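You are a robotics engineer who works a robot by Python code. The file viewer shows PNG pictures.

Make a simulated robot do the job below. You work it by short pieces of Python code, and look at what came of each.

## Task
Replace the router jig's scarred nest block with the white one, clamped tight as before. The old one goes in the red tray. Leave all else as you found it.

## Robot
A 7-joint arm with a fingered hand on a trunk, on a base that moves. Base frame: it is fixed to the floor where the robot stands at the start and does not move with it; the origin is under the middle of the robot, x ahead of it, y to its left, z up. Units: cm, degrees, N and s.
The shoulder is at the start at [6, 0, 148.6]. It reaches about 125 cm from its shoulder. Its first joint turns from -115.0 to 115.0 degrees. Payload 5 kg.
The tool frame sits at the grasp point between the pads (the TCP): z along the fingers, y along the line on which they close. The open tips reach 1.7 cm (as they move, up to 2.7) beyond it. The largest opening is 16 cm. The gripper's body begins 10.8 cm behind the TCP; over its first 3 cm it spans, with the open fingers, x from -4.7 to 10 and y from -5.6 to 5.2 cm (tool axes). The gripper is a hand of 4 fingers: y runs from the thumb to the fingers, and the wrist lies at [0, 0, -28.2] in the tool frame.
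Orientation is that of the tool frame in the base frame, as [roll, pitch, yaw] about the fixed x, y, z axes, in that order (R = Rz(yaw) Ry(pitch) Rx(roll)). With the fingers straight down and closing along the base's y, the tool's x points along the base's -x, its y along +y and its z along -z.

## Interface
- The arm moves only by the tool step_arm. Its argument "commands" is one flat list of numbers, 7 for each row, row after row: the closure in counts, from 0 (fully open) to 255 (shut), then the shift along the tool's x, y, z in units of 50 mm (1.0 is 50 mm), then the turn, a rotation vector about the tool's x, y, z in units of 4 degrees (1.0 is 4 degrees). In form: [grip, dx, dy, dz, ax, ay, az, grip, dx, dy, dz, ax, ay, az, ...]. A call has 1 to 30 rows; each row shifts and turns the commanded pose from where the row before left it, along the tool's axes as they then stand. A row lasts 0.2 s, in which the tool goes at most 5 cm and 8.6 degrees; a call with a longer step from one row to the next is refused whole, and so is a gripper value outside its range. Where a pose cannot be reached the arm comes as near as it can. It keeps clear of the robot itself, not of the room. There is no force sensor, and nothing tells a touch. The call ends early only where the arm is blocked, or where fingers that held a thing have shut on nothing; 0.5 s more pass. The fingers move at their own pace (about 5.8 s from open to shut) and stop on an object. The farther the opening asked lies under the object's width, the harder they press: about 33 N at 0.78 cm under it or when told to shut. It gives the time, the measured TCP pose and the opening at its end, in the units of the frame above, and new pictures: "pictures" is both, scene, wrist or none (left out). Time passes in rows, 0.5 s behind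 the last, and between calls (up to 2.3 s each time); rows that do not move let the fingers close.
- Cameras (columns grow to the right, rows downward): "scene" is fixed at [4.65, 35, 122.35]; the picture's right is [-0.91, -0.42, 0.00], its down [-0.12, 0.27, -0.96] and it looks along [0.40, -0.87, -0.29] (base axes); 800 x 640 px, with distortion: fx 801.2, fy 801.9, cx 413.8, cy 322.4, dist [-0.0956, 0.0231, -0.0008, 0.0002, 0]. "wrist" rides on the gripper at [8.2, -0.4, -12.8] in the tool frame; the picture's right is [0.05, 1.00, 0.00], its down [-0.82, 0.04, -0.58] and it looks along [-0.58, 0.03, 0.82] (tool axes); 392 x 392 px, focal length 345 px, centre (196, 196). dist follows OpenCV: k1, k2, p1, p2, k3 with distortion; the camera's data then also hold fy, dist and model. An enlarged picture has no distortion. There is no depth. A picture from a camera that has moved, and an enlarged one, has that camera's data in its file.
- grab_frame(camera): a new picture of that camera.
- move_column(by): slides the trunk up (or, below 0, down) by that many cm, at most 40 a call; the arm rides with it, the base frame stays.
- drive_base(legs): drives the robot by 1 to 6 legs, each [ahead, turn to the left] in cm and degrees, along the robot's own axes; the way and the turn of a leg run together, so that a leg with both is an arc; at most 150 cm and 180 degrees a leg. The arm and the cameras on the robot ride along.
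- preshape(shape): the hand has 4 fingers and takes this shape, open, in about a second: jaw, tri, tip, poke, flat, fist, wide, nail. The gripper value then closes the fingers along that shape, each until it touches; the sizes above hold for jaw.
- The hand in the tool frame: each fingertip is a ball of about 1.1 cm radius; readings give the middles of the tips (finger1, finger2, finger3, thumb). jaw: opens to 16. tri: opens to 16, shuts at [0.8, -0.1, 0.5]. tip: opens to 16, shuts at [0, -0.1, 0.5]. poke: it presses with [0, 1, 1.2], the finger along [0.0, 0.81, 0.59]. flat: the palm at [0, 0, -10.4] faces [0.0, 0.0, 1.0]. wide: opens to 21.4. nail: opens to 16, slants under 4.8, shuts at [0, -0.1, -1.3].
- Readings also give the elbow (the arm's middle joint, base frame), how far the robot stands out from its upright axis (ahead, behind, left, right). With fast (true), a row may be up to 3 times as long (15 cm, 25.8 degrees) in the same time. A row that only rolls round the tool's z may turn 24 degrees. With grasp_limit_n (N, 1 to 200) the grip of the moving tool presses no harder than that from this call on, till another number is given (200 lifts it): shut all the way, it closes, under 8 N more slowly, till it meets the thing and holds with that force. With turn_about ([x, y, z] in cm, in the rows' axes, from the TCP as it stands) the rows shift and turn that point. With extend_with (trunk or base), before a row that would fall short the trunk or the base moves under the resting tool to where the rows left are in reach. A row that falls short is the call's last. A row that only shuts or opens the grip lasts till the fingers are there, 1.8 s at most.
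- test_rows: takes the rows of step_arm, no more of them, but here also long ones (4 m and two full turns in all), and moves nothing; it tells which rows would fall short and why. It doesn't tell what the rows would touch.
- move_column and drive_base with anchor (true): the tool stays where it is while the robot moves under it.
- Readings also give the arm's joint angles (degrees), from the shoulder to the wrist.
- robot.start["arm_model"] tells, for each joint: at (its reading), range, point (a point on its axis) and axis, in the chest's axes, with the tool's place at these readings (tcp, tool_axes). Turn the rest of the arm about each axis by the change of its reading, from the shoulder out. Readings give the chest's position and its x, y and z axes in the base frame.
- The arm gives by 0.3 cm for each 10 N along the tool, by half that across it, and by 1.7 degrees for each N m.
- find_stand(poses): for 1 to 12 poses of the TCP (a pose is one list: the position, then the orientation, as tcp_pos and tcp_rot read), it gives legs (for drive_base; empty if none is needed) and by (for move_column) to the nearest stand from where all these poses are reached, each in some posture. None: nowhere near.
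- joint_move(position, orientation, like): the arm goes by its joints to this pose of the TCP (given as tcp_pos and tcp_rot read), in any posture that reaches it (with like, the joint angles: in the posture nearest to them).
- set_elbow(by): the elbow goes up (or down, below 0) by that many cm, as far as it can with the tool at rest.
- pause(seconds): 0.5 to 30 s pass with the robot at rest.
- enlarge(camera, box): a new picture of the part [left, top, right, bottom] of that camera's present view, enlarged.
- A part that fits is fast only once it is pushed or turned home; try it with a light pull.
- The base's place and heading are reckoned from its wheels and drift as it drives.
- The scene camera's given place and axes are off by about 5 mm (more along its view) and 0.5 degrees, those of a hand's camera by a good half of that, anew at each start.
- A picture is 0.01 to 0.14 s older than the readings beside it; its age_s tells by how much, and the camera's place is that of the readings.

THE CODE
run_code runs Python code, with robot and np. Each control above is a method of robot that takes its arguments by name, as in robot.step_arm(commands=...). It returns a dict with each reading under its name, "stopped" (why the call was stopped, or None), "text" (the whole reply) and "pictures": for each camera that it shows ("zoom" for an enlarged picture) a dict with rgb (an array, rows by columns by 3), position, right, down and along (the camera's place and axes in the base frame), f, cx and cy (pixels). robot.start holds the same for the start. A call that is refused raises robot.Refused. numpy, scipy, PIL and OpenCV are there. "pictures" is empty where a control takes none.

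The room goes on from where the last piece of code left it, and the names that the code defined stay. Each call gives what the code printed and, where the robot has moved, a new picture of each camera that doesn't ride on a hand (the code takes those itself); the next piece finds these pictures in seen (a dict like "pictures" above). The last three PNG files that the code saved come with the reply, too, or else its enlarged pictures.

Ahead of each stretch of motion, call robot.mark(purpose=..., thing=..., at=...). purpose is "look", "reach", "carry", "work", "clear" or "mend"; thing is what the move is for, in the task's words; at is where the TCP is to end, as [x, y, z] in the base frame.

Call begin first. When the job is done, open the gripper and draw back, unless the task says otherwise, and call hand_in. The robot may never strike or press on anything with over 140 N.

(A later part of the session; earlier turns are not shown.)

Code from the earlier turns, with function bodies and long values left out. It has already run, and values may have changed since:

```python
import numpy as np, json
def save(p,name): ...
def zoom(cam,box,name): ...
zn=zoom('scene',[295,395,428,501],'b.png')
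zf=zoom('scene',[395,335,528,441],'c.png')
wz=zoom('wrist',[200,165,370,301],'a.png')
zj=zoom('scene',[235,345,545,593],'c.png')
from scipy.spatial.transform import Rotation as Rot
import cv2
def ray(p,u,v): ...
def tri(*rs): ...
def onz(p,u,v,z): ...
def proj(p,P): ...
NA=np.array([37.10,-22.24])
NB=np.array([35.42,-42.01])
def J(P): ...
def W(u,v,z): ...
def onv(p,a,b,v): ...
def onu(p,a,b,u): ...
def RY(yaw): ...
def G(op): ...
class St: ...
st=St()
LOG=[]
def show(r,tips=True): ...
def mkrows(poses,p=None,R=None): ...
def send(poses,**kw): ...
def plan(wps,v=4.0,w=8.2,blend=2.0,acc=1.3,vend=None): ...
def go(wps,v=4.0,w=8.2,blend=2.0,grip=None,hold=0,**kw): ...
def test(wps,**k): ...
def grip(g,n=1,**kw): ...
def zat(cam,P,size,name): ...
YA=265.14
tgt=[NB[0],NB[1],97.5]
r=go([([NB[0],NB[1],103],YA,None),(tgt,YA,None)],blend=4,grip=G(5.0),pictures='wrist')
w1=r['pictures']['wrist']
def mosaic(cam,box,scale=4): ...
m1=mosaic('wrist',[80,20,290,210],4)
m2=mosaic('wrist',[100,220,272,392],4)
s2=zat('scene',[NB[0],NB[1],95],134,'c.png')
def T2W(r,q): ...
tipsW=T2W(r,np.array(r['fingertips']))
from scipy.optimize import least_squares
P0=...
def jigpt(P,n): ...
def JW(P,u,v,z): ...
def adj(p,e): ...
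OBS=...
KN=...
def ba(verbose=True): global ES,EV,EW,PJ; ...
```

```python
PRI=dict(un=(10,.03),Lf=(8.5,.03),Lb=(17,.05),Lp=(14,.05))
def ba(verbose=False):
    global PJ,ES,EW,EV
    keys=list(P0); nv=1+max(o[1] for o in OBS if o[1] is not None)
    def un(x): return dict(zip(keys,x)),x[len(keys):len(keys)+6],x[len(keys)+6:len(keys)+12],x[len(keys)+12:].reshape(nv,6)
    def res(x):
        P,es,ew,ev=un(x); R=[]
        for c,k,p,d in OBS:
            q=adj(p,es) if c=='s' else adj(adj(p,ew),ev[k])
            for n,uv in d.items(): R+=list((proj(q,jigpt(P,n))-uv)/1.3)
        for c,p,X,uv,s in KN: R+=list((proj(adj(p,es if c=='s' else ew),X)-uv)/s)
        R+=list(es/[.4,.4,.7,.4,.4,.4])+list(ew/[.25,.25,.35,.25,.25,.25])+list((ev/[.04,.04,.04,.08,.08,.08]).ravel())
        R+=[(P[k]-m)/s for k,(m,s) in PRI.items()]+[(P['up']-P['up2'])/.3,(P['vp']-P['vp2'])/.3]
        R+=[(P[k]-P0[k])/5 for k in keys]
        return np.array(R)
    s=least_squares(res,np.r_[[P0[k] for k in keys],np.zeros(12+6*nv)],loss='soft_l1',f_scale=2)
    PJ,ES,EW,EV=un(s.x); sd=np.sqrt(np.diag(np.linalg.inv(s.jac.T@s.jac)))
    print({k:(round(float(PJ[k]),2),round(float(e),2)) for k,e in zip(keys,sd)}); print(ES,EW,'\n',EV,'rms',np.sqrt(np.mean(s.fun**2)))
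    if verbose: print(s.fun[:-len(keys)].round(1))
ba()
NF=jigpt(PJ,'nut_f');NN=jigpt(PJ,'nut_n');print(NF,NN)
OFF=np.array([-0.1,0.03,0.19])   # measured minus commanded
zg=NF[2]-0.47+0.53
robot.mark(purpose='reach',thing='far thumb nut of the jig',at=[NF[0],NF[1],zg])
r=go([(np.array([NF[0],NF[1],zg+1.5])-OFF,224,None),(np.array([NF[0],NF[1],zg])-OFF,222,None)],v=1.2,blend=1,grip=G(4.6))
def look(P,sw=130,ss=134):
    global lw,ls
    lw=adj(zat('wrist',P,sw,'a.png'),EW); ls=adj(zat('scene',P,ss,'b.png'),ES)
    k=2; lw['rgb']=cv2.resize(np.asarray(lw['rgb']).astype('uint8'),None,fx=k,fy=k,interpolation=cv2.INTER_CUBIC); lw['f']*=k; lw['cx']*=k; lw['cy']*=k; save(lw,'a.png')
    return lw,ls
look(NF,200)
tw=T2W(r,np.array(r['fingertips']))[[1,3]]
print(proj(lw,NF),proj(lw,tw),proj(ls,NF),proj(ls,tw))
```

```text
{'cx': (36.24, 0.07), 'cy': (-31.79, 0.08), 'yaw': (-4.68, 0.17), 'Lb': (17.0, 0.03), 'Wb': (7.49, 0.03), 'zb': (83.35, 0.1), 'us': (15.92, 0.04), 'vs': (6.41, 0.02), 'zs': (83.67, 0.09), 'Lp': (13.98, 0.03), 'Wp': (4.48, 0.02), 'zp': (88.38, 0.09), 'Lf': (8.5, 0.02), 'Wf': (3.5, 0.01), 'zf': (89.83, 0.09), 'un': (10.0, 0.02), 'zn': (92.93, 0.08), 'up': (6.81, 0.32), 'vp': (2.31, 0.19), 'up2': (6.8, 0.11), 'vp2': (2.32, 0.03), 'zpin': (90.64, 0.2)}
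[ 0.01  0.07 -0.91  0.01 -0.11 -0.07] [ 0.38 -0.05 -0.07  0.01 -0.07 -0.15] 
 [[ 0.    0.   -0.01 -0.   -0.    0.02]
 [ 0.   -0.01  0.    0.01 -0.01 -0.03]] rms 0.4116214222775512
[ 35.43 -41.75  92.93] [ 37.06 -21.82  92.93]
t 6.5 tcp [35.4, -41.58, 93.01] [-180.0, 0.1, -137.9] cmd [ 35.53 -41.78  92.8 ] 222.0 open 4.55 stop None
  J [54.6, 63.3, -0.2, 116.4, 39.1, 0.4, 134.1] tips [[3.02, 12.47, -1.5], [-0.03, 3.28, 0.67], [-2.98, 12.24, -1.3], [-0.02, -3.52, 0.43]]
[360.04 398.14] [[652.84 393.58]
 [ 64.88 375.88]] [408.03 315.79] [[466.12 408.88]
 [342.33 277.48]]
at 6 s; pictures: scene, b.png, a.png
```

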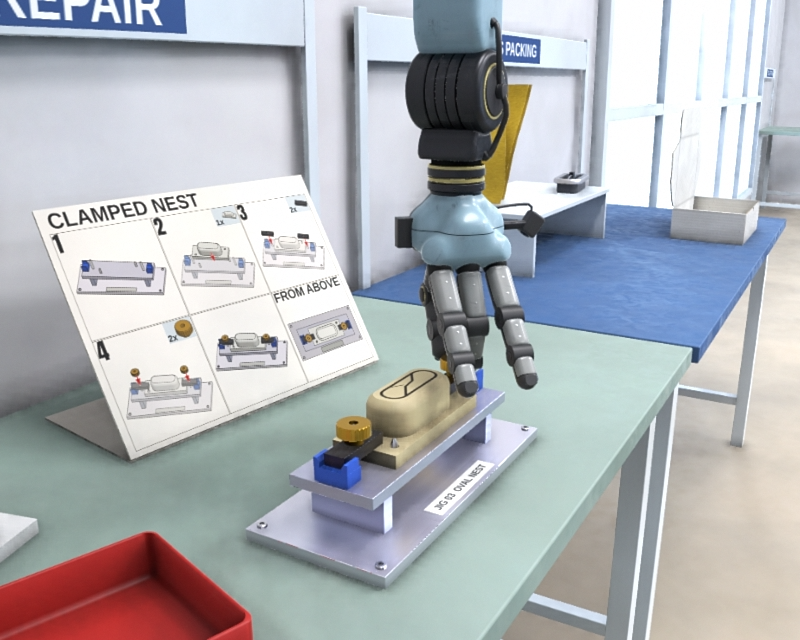

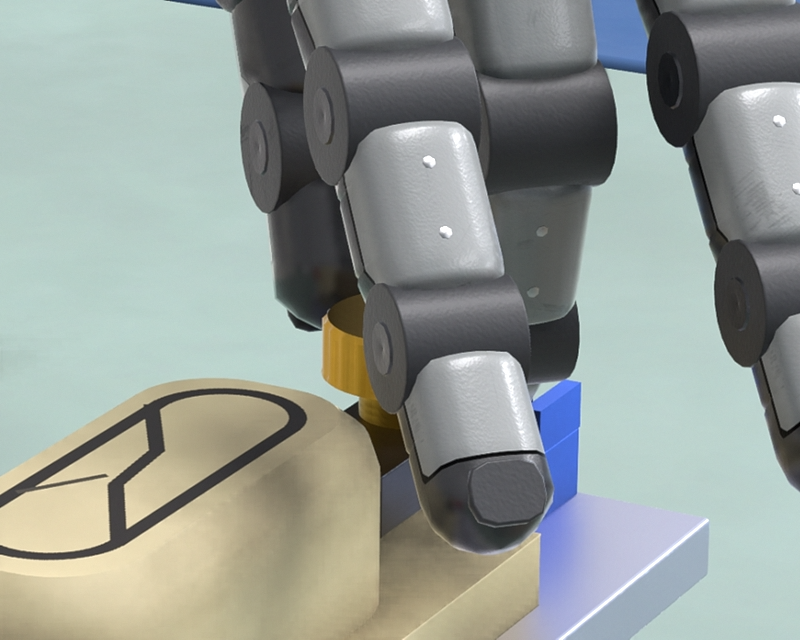

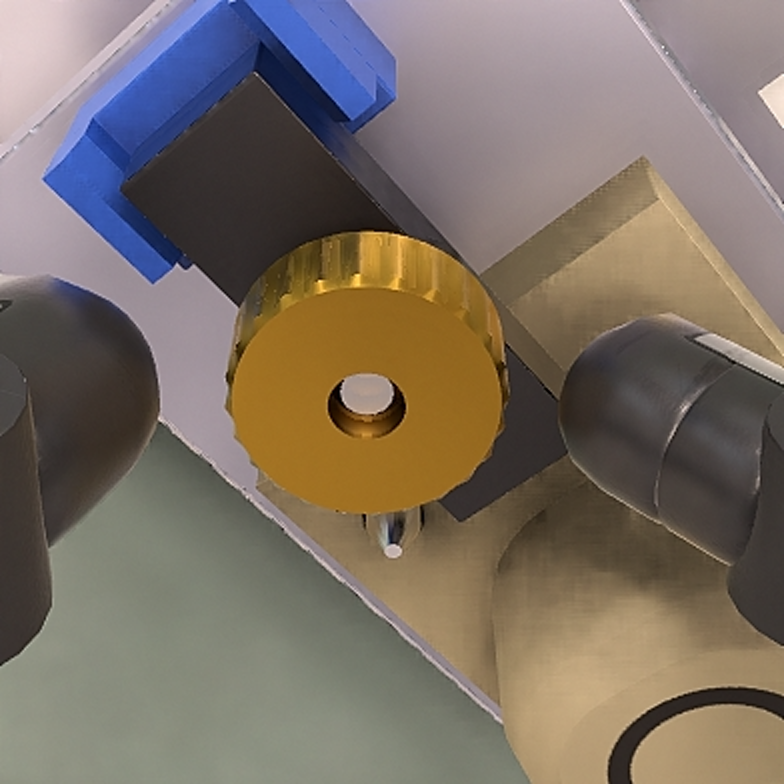

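```python
def RR(r): return Rot.from_euler('xyz',r['tcp_rot'],degrees=True)
def intool(p,r=None):
    r=r or st.last; Ri=RR(r).inv(); q=dict(p); q['position']=Ri.apply(np.array(p['position'])-r['tcp_pos'])
    for k in('right','down','along'): q[k]=Ri.apply(p[k])
    return q
lt=intool(lw); print('nut in tool',onz(lt,366.5,405,0.07),lt['position'])
lw_a=lw
robot.mark(purpose='work',thing='far thumb nut: unscrew',at=[NF[0],NF[1],zg])
r=grip(255,2,grasp_limit_n=30)
def wview(size=200,k=2):
    l=int(196-size/2+0); t=int(207-size/2)
    p=robot.enlarge(camera='wrist',box=[l,t,l+size,t+size])['pictures']['zoom']; p=adj(p,EW)
    p['rgb']=cv2.resize(np.asarray(p['rgb']).astype('uint8'),None,fx=k,fy=k,interpolation=cv2.INTER_CUBIC); p['f']*=k;p['cx']*=k;p['cy']*=k
    return p
va=wview(); save(va,'a.png')
r=go([(st.p.copy(),st.yaw+22,None)],w=4)
vb=wview(); save(vb,'b.png')
```

```text
nut in tool [ 0.01 -0.07  0.07] [  8.24  -0.22 -12.75]
t 8.6 tcp [35.55, -41.65, 92.99] [179.9, 0.1, -137.9] cmd [ 35.53 -41.78  92.8 ] 222.0 open 2.65 stop None
  J [54.5, 63.4, -0.2, 116.3, 39.1, 0.5, 134.1] tips [[3.03, 10.16, 0.11], [-0.01, 2.27, 0.56], [-3.03, 10.34, 0.01], [0.01, -2.44, 0.48]]
t 10.8 tcp [35.54, -41.61, 92.99] [179.8, 0.0, -116.1] cmd [ 35.53 -41.78  92.8 ] 244.0 open 2.65 stop None
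  J [54.2, 63.4, -0.4, 116.4, 29.2, 0.5, 122.5] tips [[3.04, 9.49, 0.41], [-0.01, 2.27, 0.56], [-2.96, 9.48, 0.46], [0.0, -2.38, 0.26]]
at 11 s; pictures: scene, a.png, b.png
```

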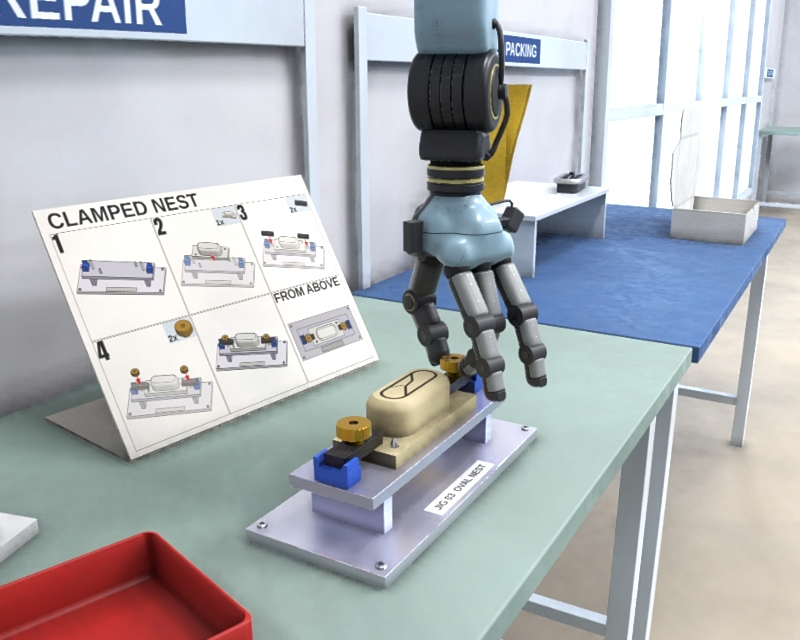

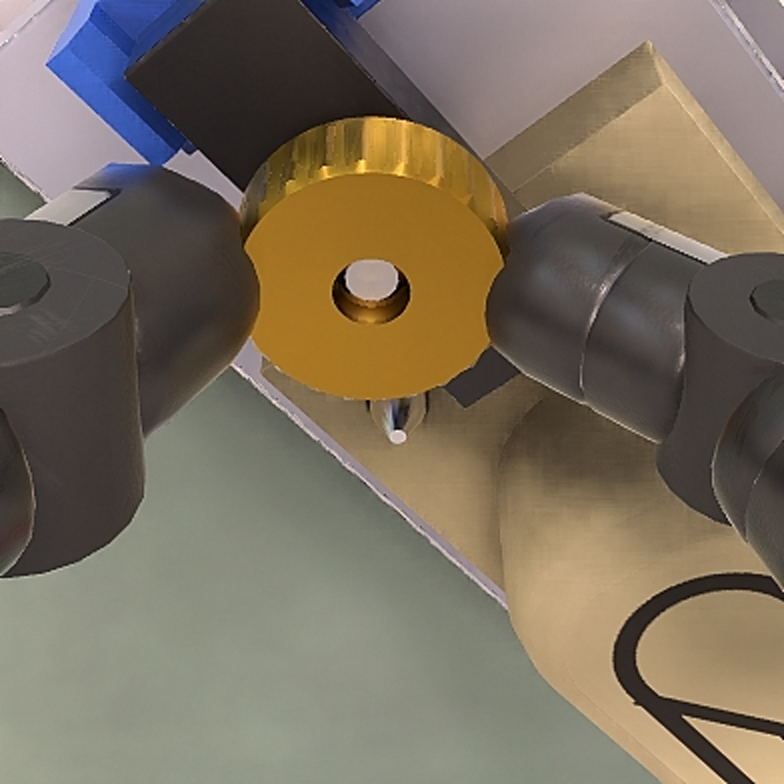

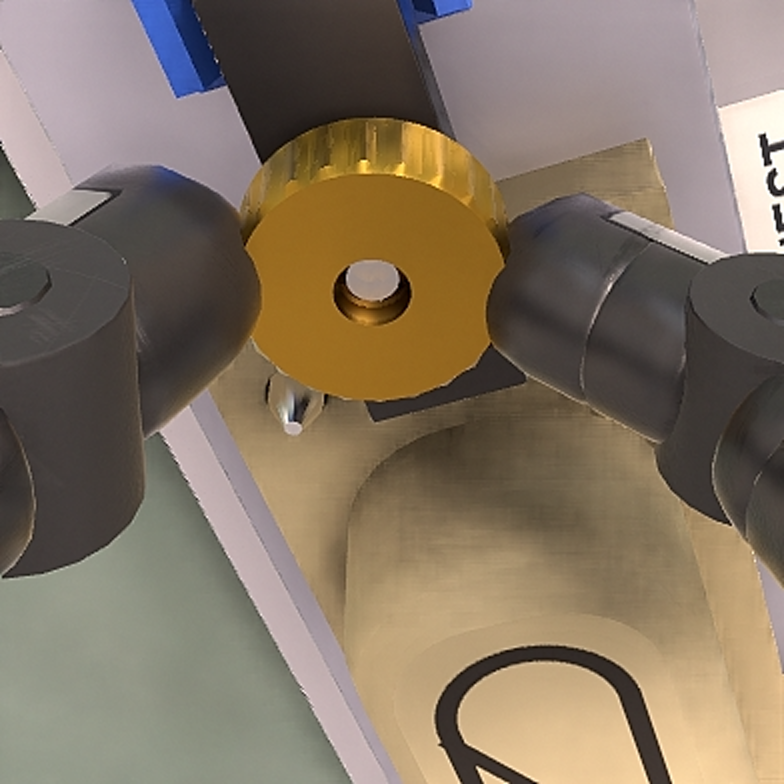

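```python
def rollposes(y0,y1,P,g,wmax=23.5,ramp=(1,1)):
    d=abs(y1-y0); n=1
    while True:
        k=np.arange(n); pr=np.ones(n)
        if ramp[0]: pr=np.minimum(pr,(k+1)/2.5)
        if ramp[1]: pr=np.minimum(pr,(n-k)/2.5)
        if pr.sum()*wmax>=d: break
        n+=1
    return [(np.array(P,float),RY(y),g) for y in y0+(y1-y0)*np.cumsum(pr)/pr.sum()]
def roll(y1,wmax=23.5,**kw):
    ps=rollposes(st.yaw,y1,st.p,st.g,wmax); st.yaw=y1; r=send(ps,**kw); show(r); return r
r=roll(484,18,grasp_limit_n=14)
va=wview(); save(va,'a.png')
sF=zoom('scene',[395,335,528,441],'b.png')
```

```text
t 14.2 tcp [35.49, -41.73, 93.08] [179.9, 0.2, 124.5] cmd [ 35.53 -41.78  92.8 ] 484 open 2.55 stop None
  J [59.2, 63.4, 4.6, 116.5, -91.3, 4.0, -0.3] tips [[2.98, 9.43, 0.44], [-0.01, 2.27, 0.56], [-3.04, 9.39, 0.49], [0.03, -2.62, 0.47]]
at 14 s; pictures: scene, a.png, b.png
```

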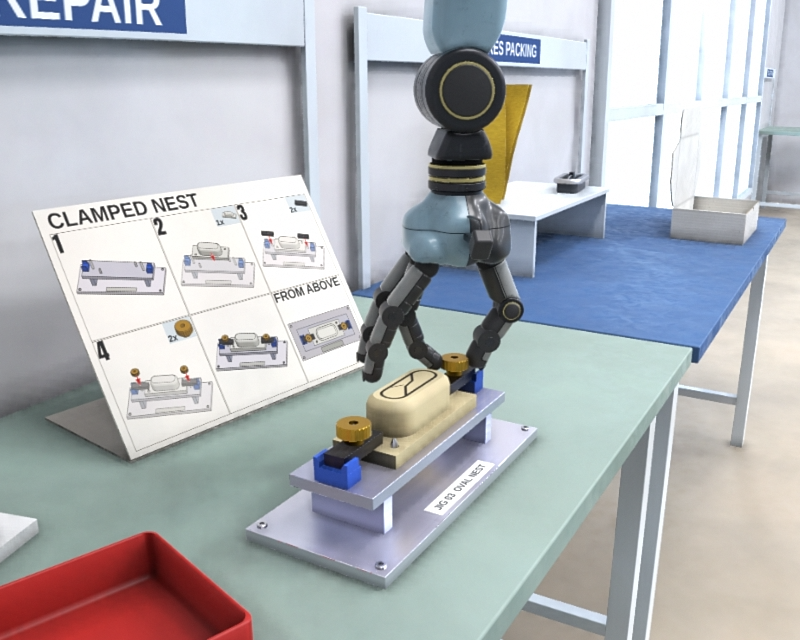

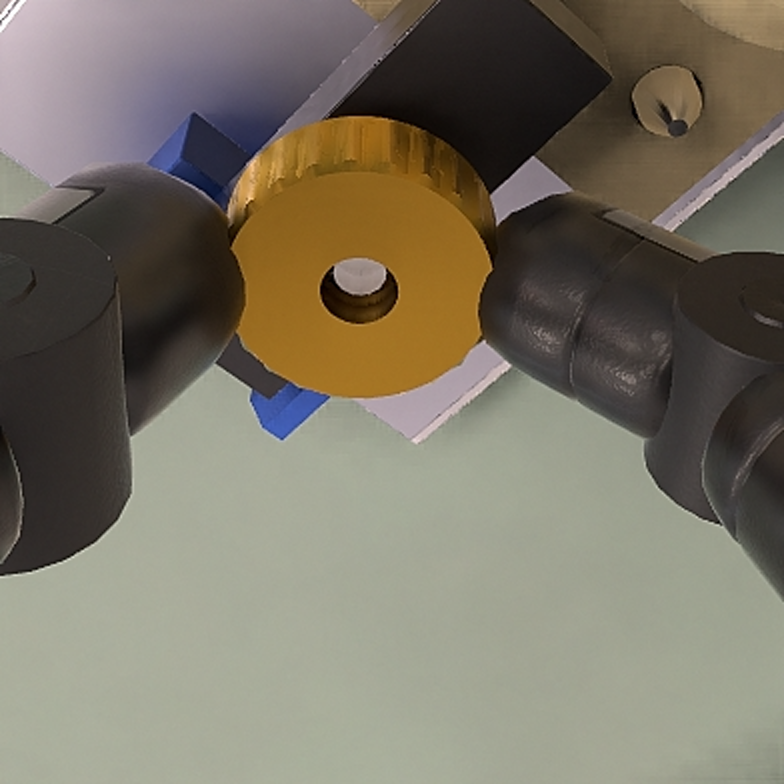

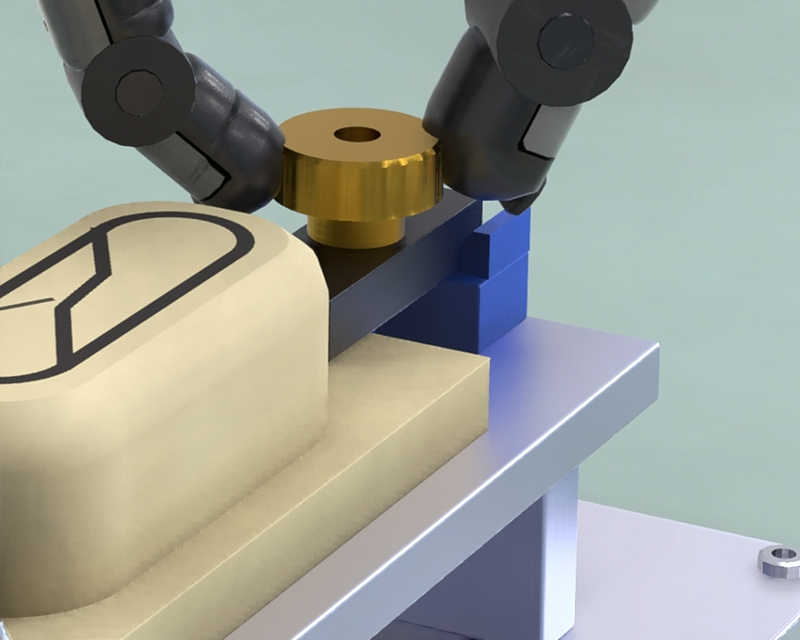

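```python
def nutblob(p,seed=None):
    im=np.asarray(p['rgb']).astype('uint8'); hsv=cv2.cvtColor(im,cv2.COLOR_RGB2HSV)
    m=((hsv[...,0]>10)&(hsv[...,0]<30)&(hsv[...,1]>150)&(hsv[...,2]>50)).astype('uint8')
    m=cv2.morphologyEx(m,cv2.MORPH_CLOSE,np.ones((5,5)))
    n,lab,stt,cen=cv2.connectedComponentsWithStats(m); k=1+np.argmax(stt[1:,4]); return stt[k],lab==k
def holefit(p,guess,rad):
    """centre of the bore in the nut's flat top, near guess; rad = bore radius in px"""
    im=cv2.GaussianBlur(np.asarray(p['rgb']).astype('float32'),(0,0),0.8); u,v=int(guess[0]),int(guess[1])
    ref=np.median(np.r_[im[v-3:v+4,u+int(1.8*rad):u+int(2.3*rad)].reshape(-1,3),im[v-3:v+4,u-int(2.3*rad):u-int(1.8*rad)].reshape(-1,3)],0)
    m=(np.linalg.norm(im-ref,axis=2)<16).astype('uint8')
    n,lab,stt,cen=cv2.connectedComponentsWithStats(1-m,connectivity=4)
    best=None
    for k in range(1,n):
        if 1.4*rad<stt[k,2]<2.7*rad and np.linalg.norm(cen[k]-guess)<2*rad:
            c=max(cv2.findContours((lab==k).astype('uint8'),cv2.RETR_EXTERNAL,cv2.CHAIN_APPROX_NONE)[0],key=len); h=cv2.convexHull(c); M=cv2.moments(h)
            best=np.array([M['m10']/M['m00']+.5,M['m01']/M['m00']+.5])
    return best
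print(holefit(zf,(357,138),23),holefit(sF,(357,135),23),holefit(va,(362,291),39),holefit(vb,(365,291),39))
r=grip(G(4.3),1)
v1=wview(); h1=holefit(v1,(365,291),39); print(h1,onz(intool(v1),*h1,0.0))
def swingback(y1,Pend,lift=1.2,op=4.3):
    s=np.sign(y1-st.yaw); y0=st.yaw; P0_=st.p.copy(); Pend=np.array(Pend,float); top=Pend+[0,0,lift]; g=G(op)
    ps=[] if abs(st.g-g)<1e-6 else [(P0_,st.R,g)]
    ps+=[(P0_+(top-P0_)*.45,RY(y0+3*s),g),(top,RY(y0+11.4*s),g)]
    ps+=rollposes(y0+11.4*s,y1-11.4*s,top,g,23.8,(0,0))
    ps+=[(Pend+(top-Pend)*.45,RY(y1-3*s),g),(Pend,RY(y1),g)]
    st.yaw=y1; return send(ps)
Pc=st.p.copy()+[-0.08,0,0.09]
r=swingback(226,Pc); show(r)
v2=wview(); h2=holefit(v2,(365,291),39); print(h2,onz(intool(v2),*h2,0.07)); save(v1,'a.png'); save(v2,'b.png')
```

```text
[357.32 138.97] [357.4  134.46] [359.2  291.16] [372.11 292.31]
t 15.8 tcp [35.51, -41.87, 93.11] [179.9, 0.1, 124.1] cmd [ 35.53 -41.78  92.8 ] 484 open 4.3 stop None
  J [59.3, 63.4, 4.7, 116.6, -91.3, 4.0, 0.0] tips [[3.0, 12.45, -1.37], [0.04, 3.19, 0.7], [-2.92, 12.52, -1.47], [0.01, -3.48, 0.43]]
[358.68 297.49] [0.09 0.14 0.  ]
t 19.0 tcp [35.39, -41.76, 93.13] [180.0, 0.2, -134.5] cmd [ 35.45 -41.78  92.89] 226 open 4.3 stop None
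  J [54.7, 63.0, -0.2, 116.7, 55.7, 0.5, 113.9] tips [[3.0, 12.45, -1.37], [0.04, 3.19, 0.7], [-2.98, 12.24, -1.18], [0.01, -3.48, 0.43]]
[362.53 291.94] [-0.12  0.09  0.07]
at 19 s; pictures: scene, a.png, b.png
```

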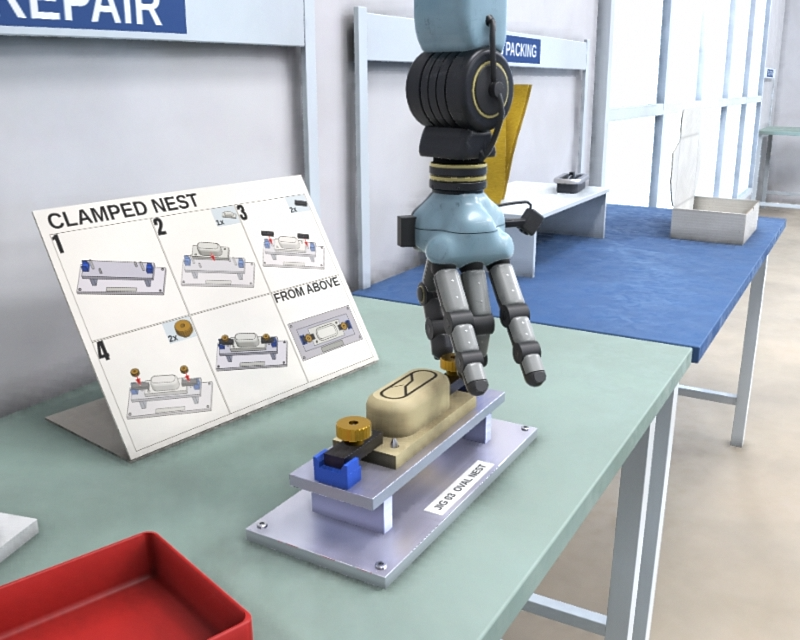

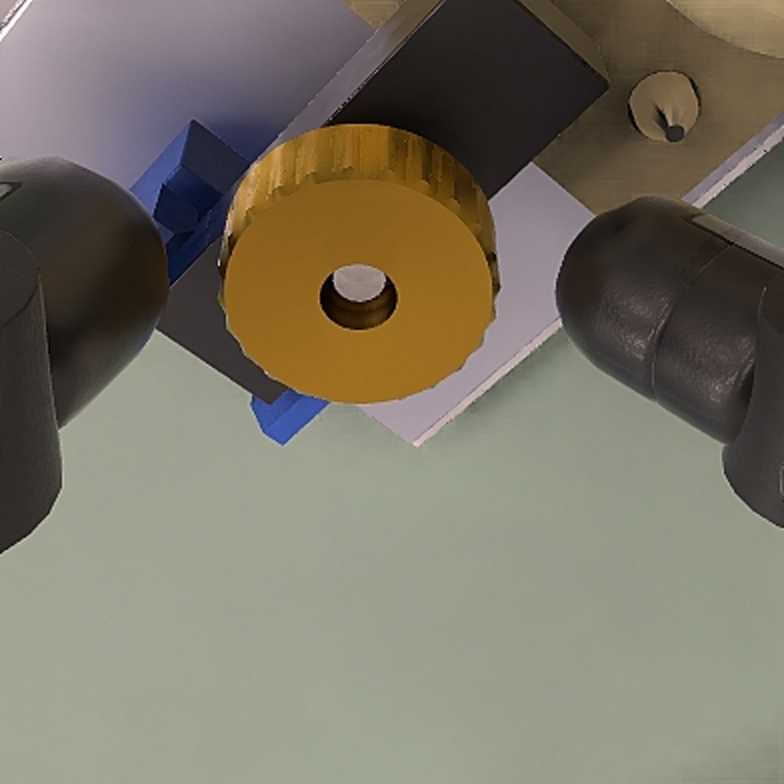

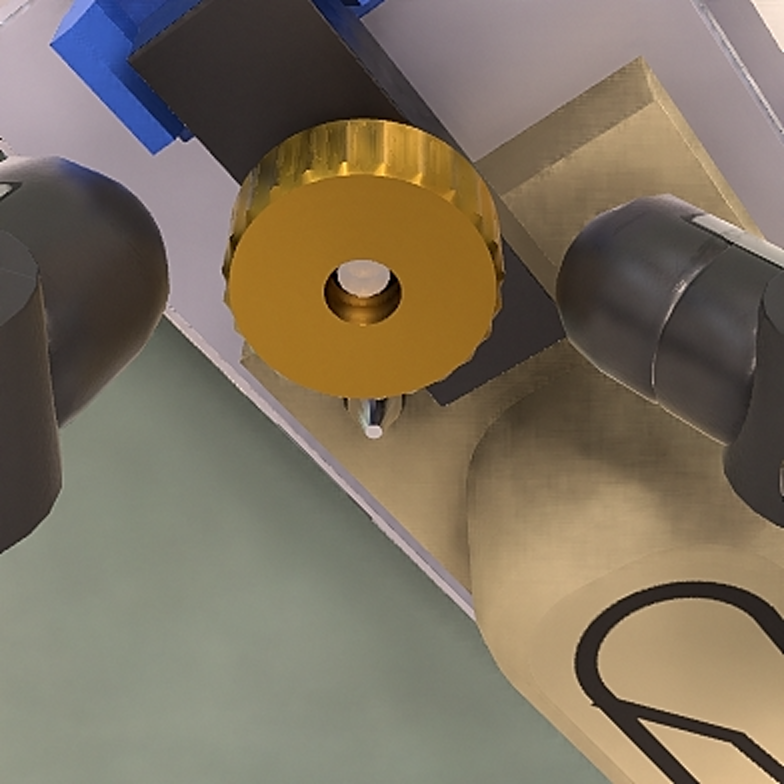

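```python
PITCH=0.125
BOXF=[395,335,528,441]; BOXN=[295,395,428,501]
def nutz(which,zguess):
    N=NF if which=='f' else NN
    p=adj(robot.enlarge(camera='scene',box=BOXF if which=='f' else BOXN)['pictures']['zoom'],ES)
    p0=adj(zf if which=='f' else zn,ES); rad=23 if which=='f' else 29
    h0=holefit(p0,proj(p0,N),rad); d0=h0-proj(p0,N)
    h=holefit(p,proj(p,[N[0],N[1],N[2]+zguess])+d0,rad)
    if h is None: return None,None,p
    zs=np.linspace(-1,8,901); uv=proj(p,np.c_[np.full(901,N[0]),np.full(901,N[1]),N[2]+zs])+d0
    z=np.interp(h[1],uv[::-1,1],zs[::-1]); return z,h[0]-np.interp(z,zs,uv[:,0]),p
def stroke(y1,pull=0.0,op=2.5,lim=12,wmax=23.8):
    s=np.sign(y1-st.yaw); y0=st.yaw; P=st.p.copy(); g=G(op); dz=(y1-y0)/360*PITCH; Z=np.array([0,0,1.])
    ps=[] if abs(st.g-g)<1e-6 else [(P,st.R,g)]
    ps+=[(P+Z*dz*.25,RY(y0+3*s),g),(P+Z*dz*.5,RY(y0+11.4*s),g)]
    ps+=rollposes(y0+11.4*s,y1-11.4*s,P+Z*dz*.5,g,wmax,(0,0))
    ps+=[(P+Z*(dz+pull*.4),RY(y1-3*s),g),(P+Z*(dz+pull),RY(y1),g)]
    st.yaw=y1; return send(ps,grasp_limit_n=lim)
PF=np.array([35.45,-41.78,92.80]); rise=0.088
for i in range(3):
    if i: swingback(226,PF+[0,0,rise])
    r=stroke(484,0.1); z,dx,p=nutz('f',rise+0.09); print(i,r['t'],r['opening'],r['tcp_pos'],r['fingertips'][0],z,dx)
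    if z is None or abs(z-rise-0.09)>0.04: break
    rise=z
save(p,'b.png'); save(wview(),'a.png')
```

```text
0 22.9 2.85 [35.33, -41.67, 93.25] [3.02, 9.5, 0.5] 0.1785552150872408 -0.08471734656268382
1 31.3 2.79 [35.42, -41.7, 93.15] [2.98, 9.48, 0.4] 0.26573635846759713 0.08935921684519599
2 40.0 2.68 [35.6, -41.69, 93.38] [2.94, 9.44, 0.44] 0.35611247764023884 -0.049668114414828324
at 40 s; pictures: scene, b.png, a.png
```

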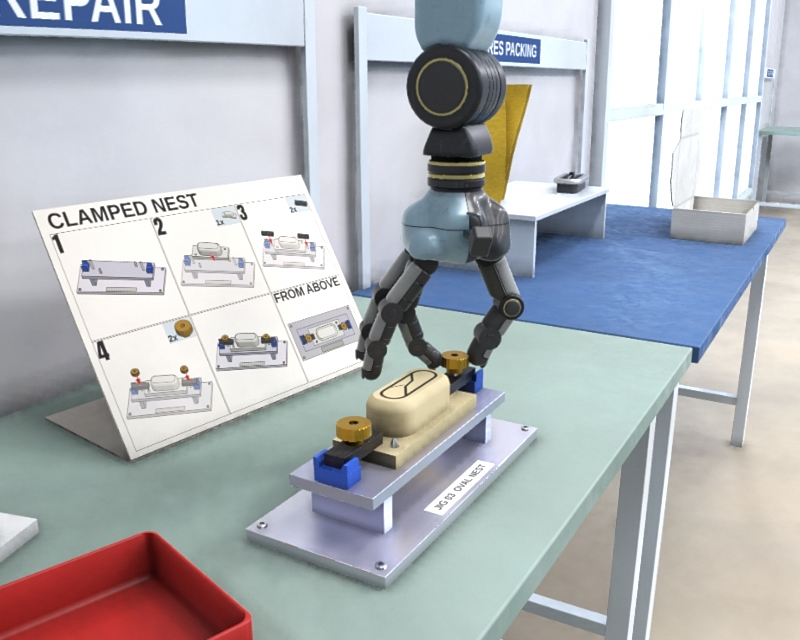

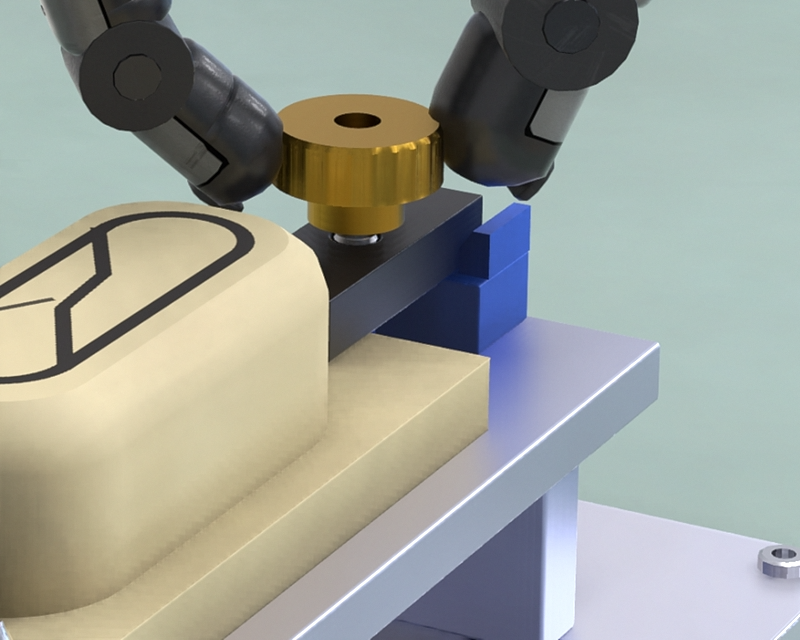

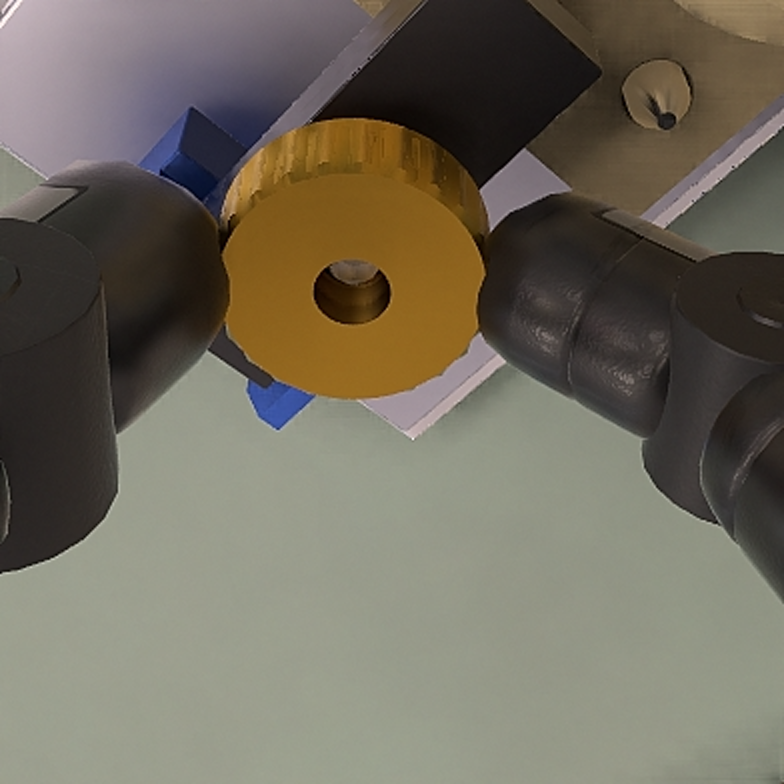

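```python
for i in range(7):
    swingback(226,PF+[0,0,rise],lift=max(0.5,1.35-rise))
    r=stroke(484,0.1,op=2.7,lim=10); z,dx,p=nutz('f',rise+0.09); v=wview(); print(i,r['t'],r['opening'],r['tcp_pos'],r['fingertips'],z,dx,holefit(v,(362,291),39))
    if z is None or abs(z-rise-0.0896)>0.02 or abs(dx)>1.5: break
    rise=z
save(p,'b.png'); save(v,'a.png')
```

```text
0 48.4 2.72 [35.48, -41.68, 93.47] [[3.04, 11.26, -0.48], [0.03, 2.41, 0.57], [-3.02, 11.18, -0.5], [0.07, -2.77, 0.37]] 0.4404568466059228 -0.07791107031499678 [358.92 295.07]
1 57.3 2.9 [35.48, -41.72, 93.54] [[3.05, 9.51, 0.4], [0.0, 2.25, 0.59], [-2.97, 9.47, 0.47], [-0.02, -2.65, 0.42]] 0.6239294024561167 -2.0384020458557757 [361.89 298.35]
at 57 s; pictures: scene, b.png, a.png
```

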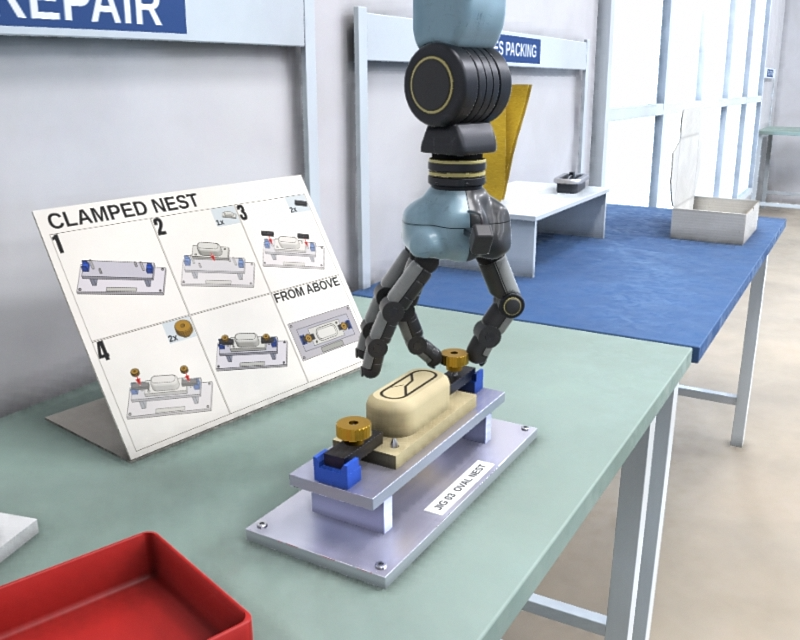

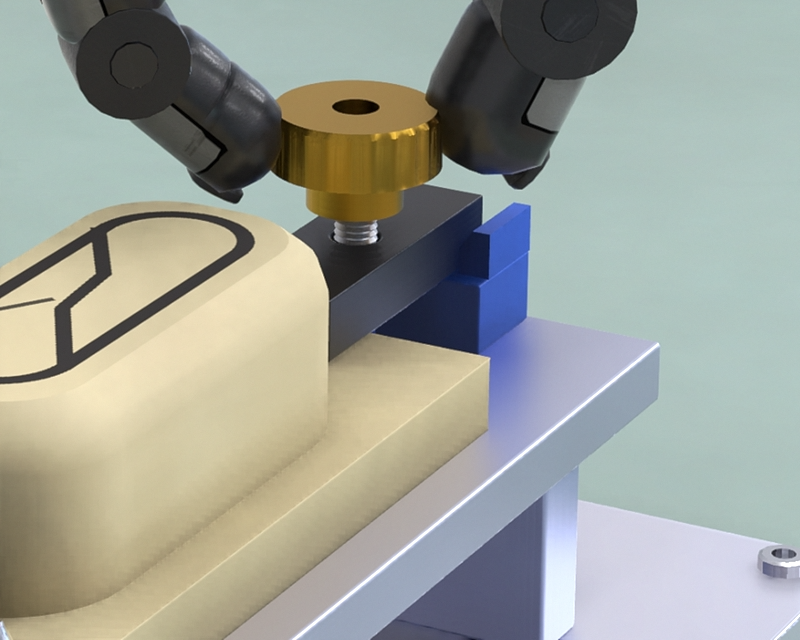

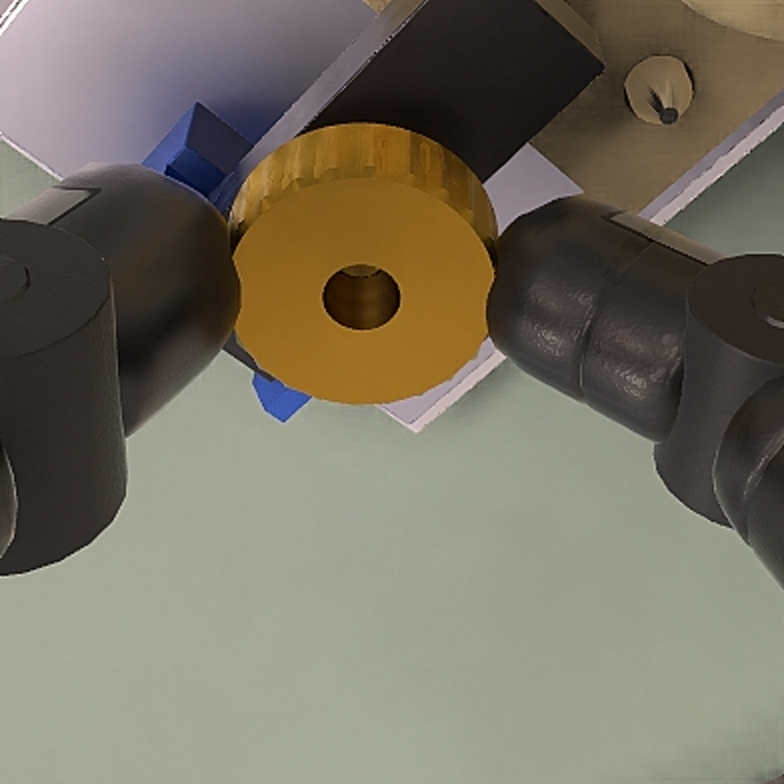

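```python
PKNF=np.array([30.5,-54.5,83.98])
robot.mark(purpose='carry',thing='far thumb nut to the bench',at=list(PKNF+OFF))
def chain(segs,hold=0,**kw):
    """segs: list of (wps,v,w,blend); joined into one flowing call"""
    keep=(st.p.copy(),st.R,st.g,st.yaw); ps=[]
    for wps,v,w_,b in segs:
        q,y=plan(wps,v,w_,b); ps+=q; st.p,st.R,st.g,st.yaw=q[-1][0].copy(),q[-1][1],q[-1][2],y
    y=st.yaw; st.p,st.R,st.g,_=keep; st.yaw=y; ps+=[ps[-1]]*hold
    r=send(ps,**kw); show(r); return r
def flow(wps,v=4.0,w=8.2,blend=2.0,slow0=(0,0.6),slow1=(0,0.6),grip=None,hold=0,dry=False,**kw):
    """one rounded path; slow0/slow1=(length,cm per row) at its start/end"""
    q,y=plan(wps,0.05,0.05*w/v,blend)
    P=np.array([st.p]+[a[0] for a in q]); Y=np.unwrap([st.yaw]+[a[1].as_euler('xyz',degrees=True)[2] for a in q],period=360); g=np.array([st.g]+[a[2] for a in q])
    dl=np.linalg.norm(np.diff(P,axis=0),axis=1); ds=np.maximum(dl,abs(np.diff(Y))*v/w)+1e-9; s=np.cumsum(ds); L=s[-1]; a=0.9
    vv=np.minimum(v,np.minimum(np.sqrt(slow0[1]**2+2*a*np.maximum(0,s-slow0[0])),np.sqrt(slow1[1]**2+2*a*np.maximum(0,L-s-slow1[0]))))
    t=np.r_[0,np.cumsum(ds/vv)]; n=int(np.ceil(t[-1])); tt=np.linspace(0,t[-1],n+1)[1:]
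    ps=[(np.array([np.interp(x,t,P[:,j]) for j in range(3)]),RY(np.interp(x,t,Y)),np.interp(x,t,g) if grip is None else grip) for x in tt]
    ps+=[ps[-1]]*hold
    if dry:
        step=int(np.ceil(len(ps)/29)); print(robot.test_rows(commands=sum(mkrows(ps[::-1][::step][::-1]),[]))['text']); return
    st.yaw=y; r=send(ps,**kw); show(r); return r
r=flow([(np.array([PF[0],PF[1],97.2]),484,None),(np.array([PKNF[0],PKNF[1],95.5]),450,None),(PKNF,445,None)],blend=2.2,slow0=(1.2,0.4),slow1=(0.6,0.3))
v=wview(); print(holefit(v,(362,291),39)); save(v,'a.png'); ls=adj(zat('scene',PKNF,134,'b.png'),ES)
sF2=adj(zoom('scene',BOXF,'c.png'),ES)
```

```text
t 61.4 tcp [30.53, -54.43, 84.1] [180.0, 0.0, 85.3] cmd [ 30.5  -54.5   83.98] 445.0 open 2.9 stop None
  J [69.1, 75.0, 3.9, 97.7, -27.6, 8.3, -35.9] tips [[3.05, 9.51, 0.4], [0.0, 2.25, 0.59], [-2.97, 9.47, 0.47], [-0.02, -2.65, 0.42]]
None
at 61 s; pictures: scene, a.png, b.png, c.png
```

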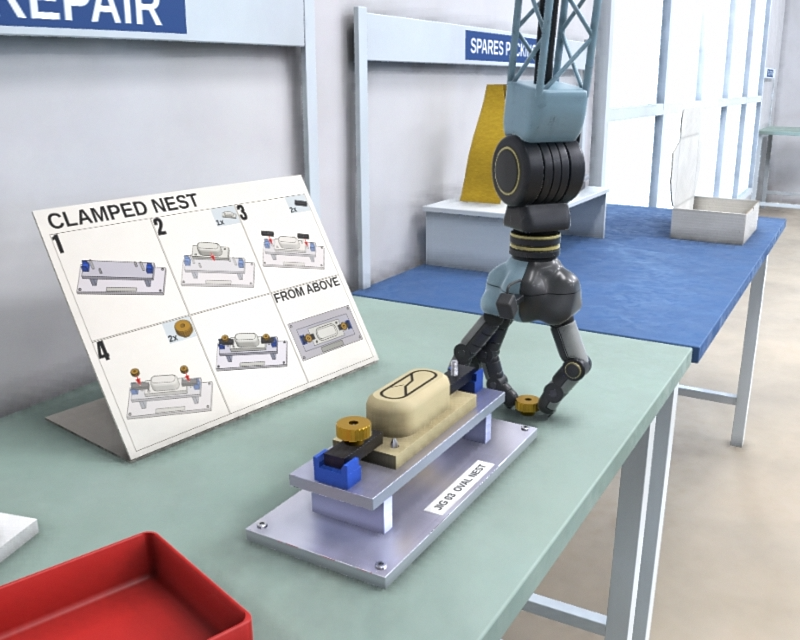

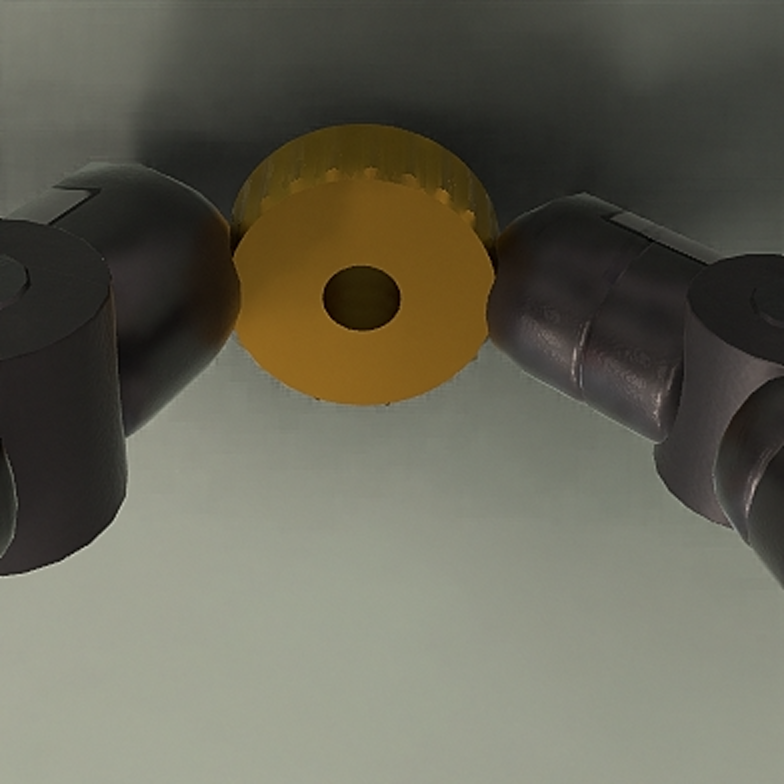

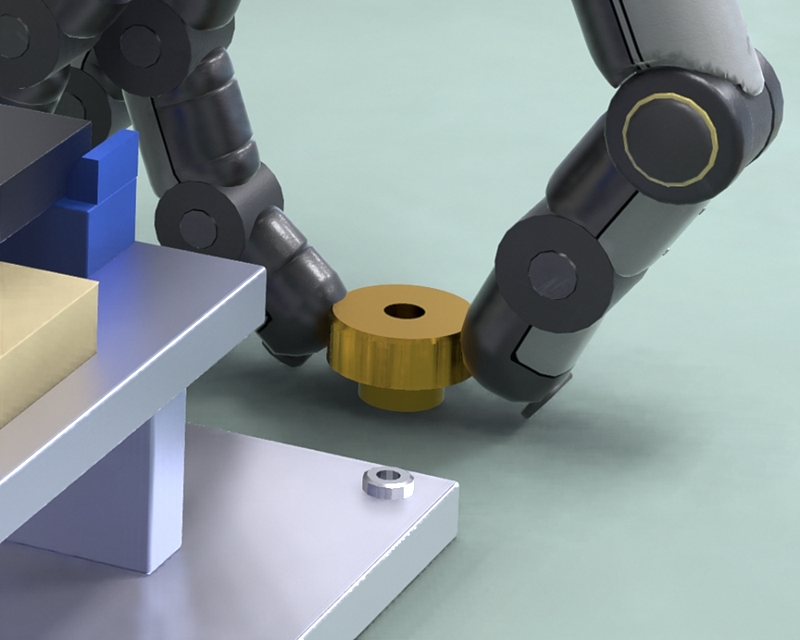

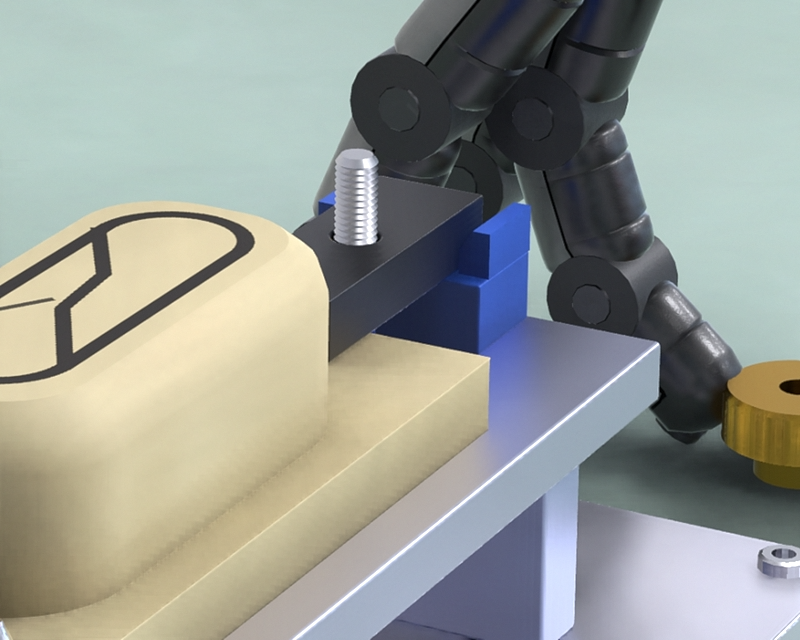

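```python
hA=holefit(ls,(404,311),21)
robot.mark(purpose='clear',thing='far thumb nut',at=list(PKNF+OFF))
r=grip(G(4.0),1)
ls2=adj(zat('scene',PKNF,134,'c.png'),ES); print(hA,holefit(ls2,(404,311),21))
SG=91.49; YJ=445.3
robot.mark(purpose='reach',thing='far clamp strap',at=[NF[0],NF[1],SG+.19])
r=flow([(np.array([PKNF[0],PKNF[1],95.0]),YJ,None),(np.array([PF[0],PF[1],96.0]),YJ,None),(np.array([PF[0],PF[1],SG]),YJ,None)],blend=2.2,slow0=(0.5,0.7),slow1=(0.3,0.5))
v=wview(); save(v,'a.png'); sF3=adj(zoom('scene',BOXF,'b.png'),ES)
```

```text
t 62.9 tcp [30.57, -54.42, 84.03] [180.0, 0.0, 85.3] cmd [ 30.5  -54.5   83.98] 445.0 open 4.0 stop None
  J [69.1, 75.1, 3.9, 97.5, -27.6, 8.3, -35.9] tips [[3.04, 11.7, -0.91], [-0.04, 3.03, 0.59], [-3.0, 11.86, -1.04], [0.01, -3.16, 0.32]]
[404.48 311.18] [404.58 311.23]
t 65.8 tcp [35.33, -41.55, 91.57] [-179.9, 0.0, 85.3] cmd [ 35.45 -41.78  91.49] 445.3 open 4.07 stop None
  J [54.4, 64.8, -0.3, 115.8, -22.2, -0.6, -27.6] tips [[3.05, 12.2, -1.2], [-0.04, 3.03, 0.59], [-2.98, 12.46, -1.45], [0.03, -3.29, 0.37]]
at 66 s; pictures: scene, c.png, a.png, b.png
```

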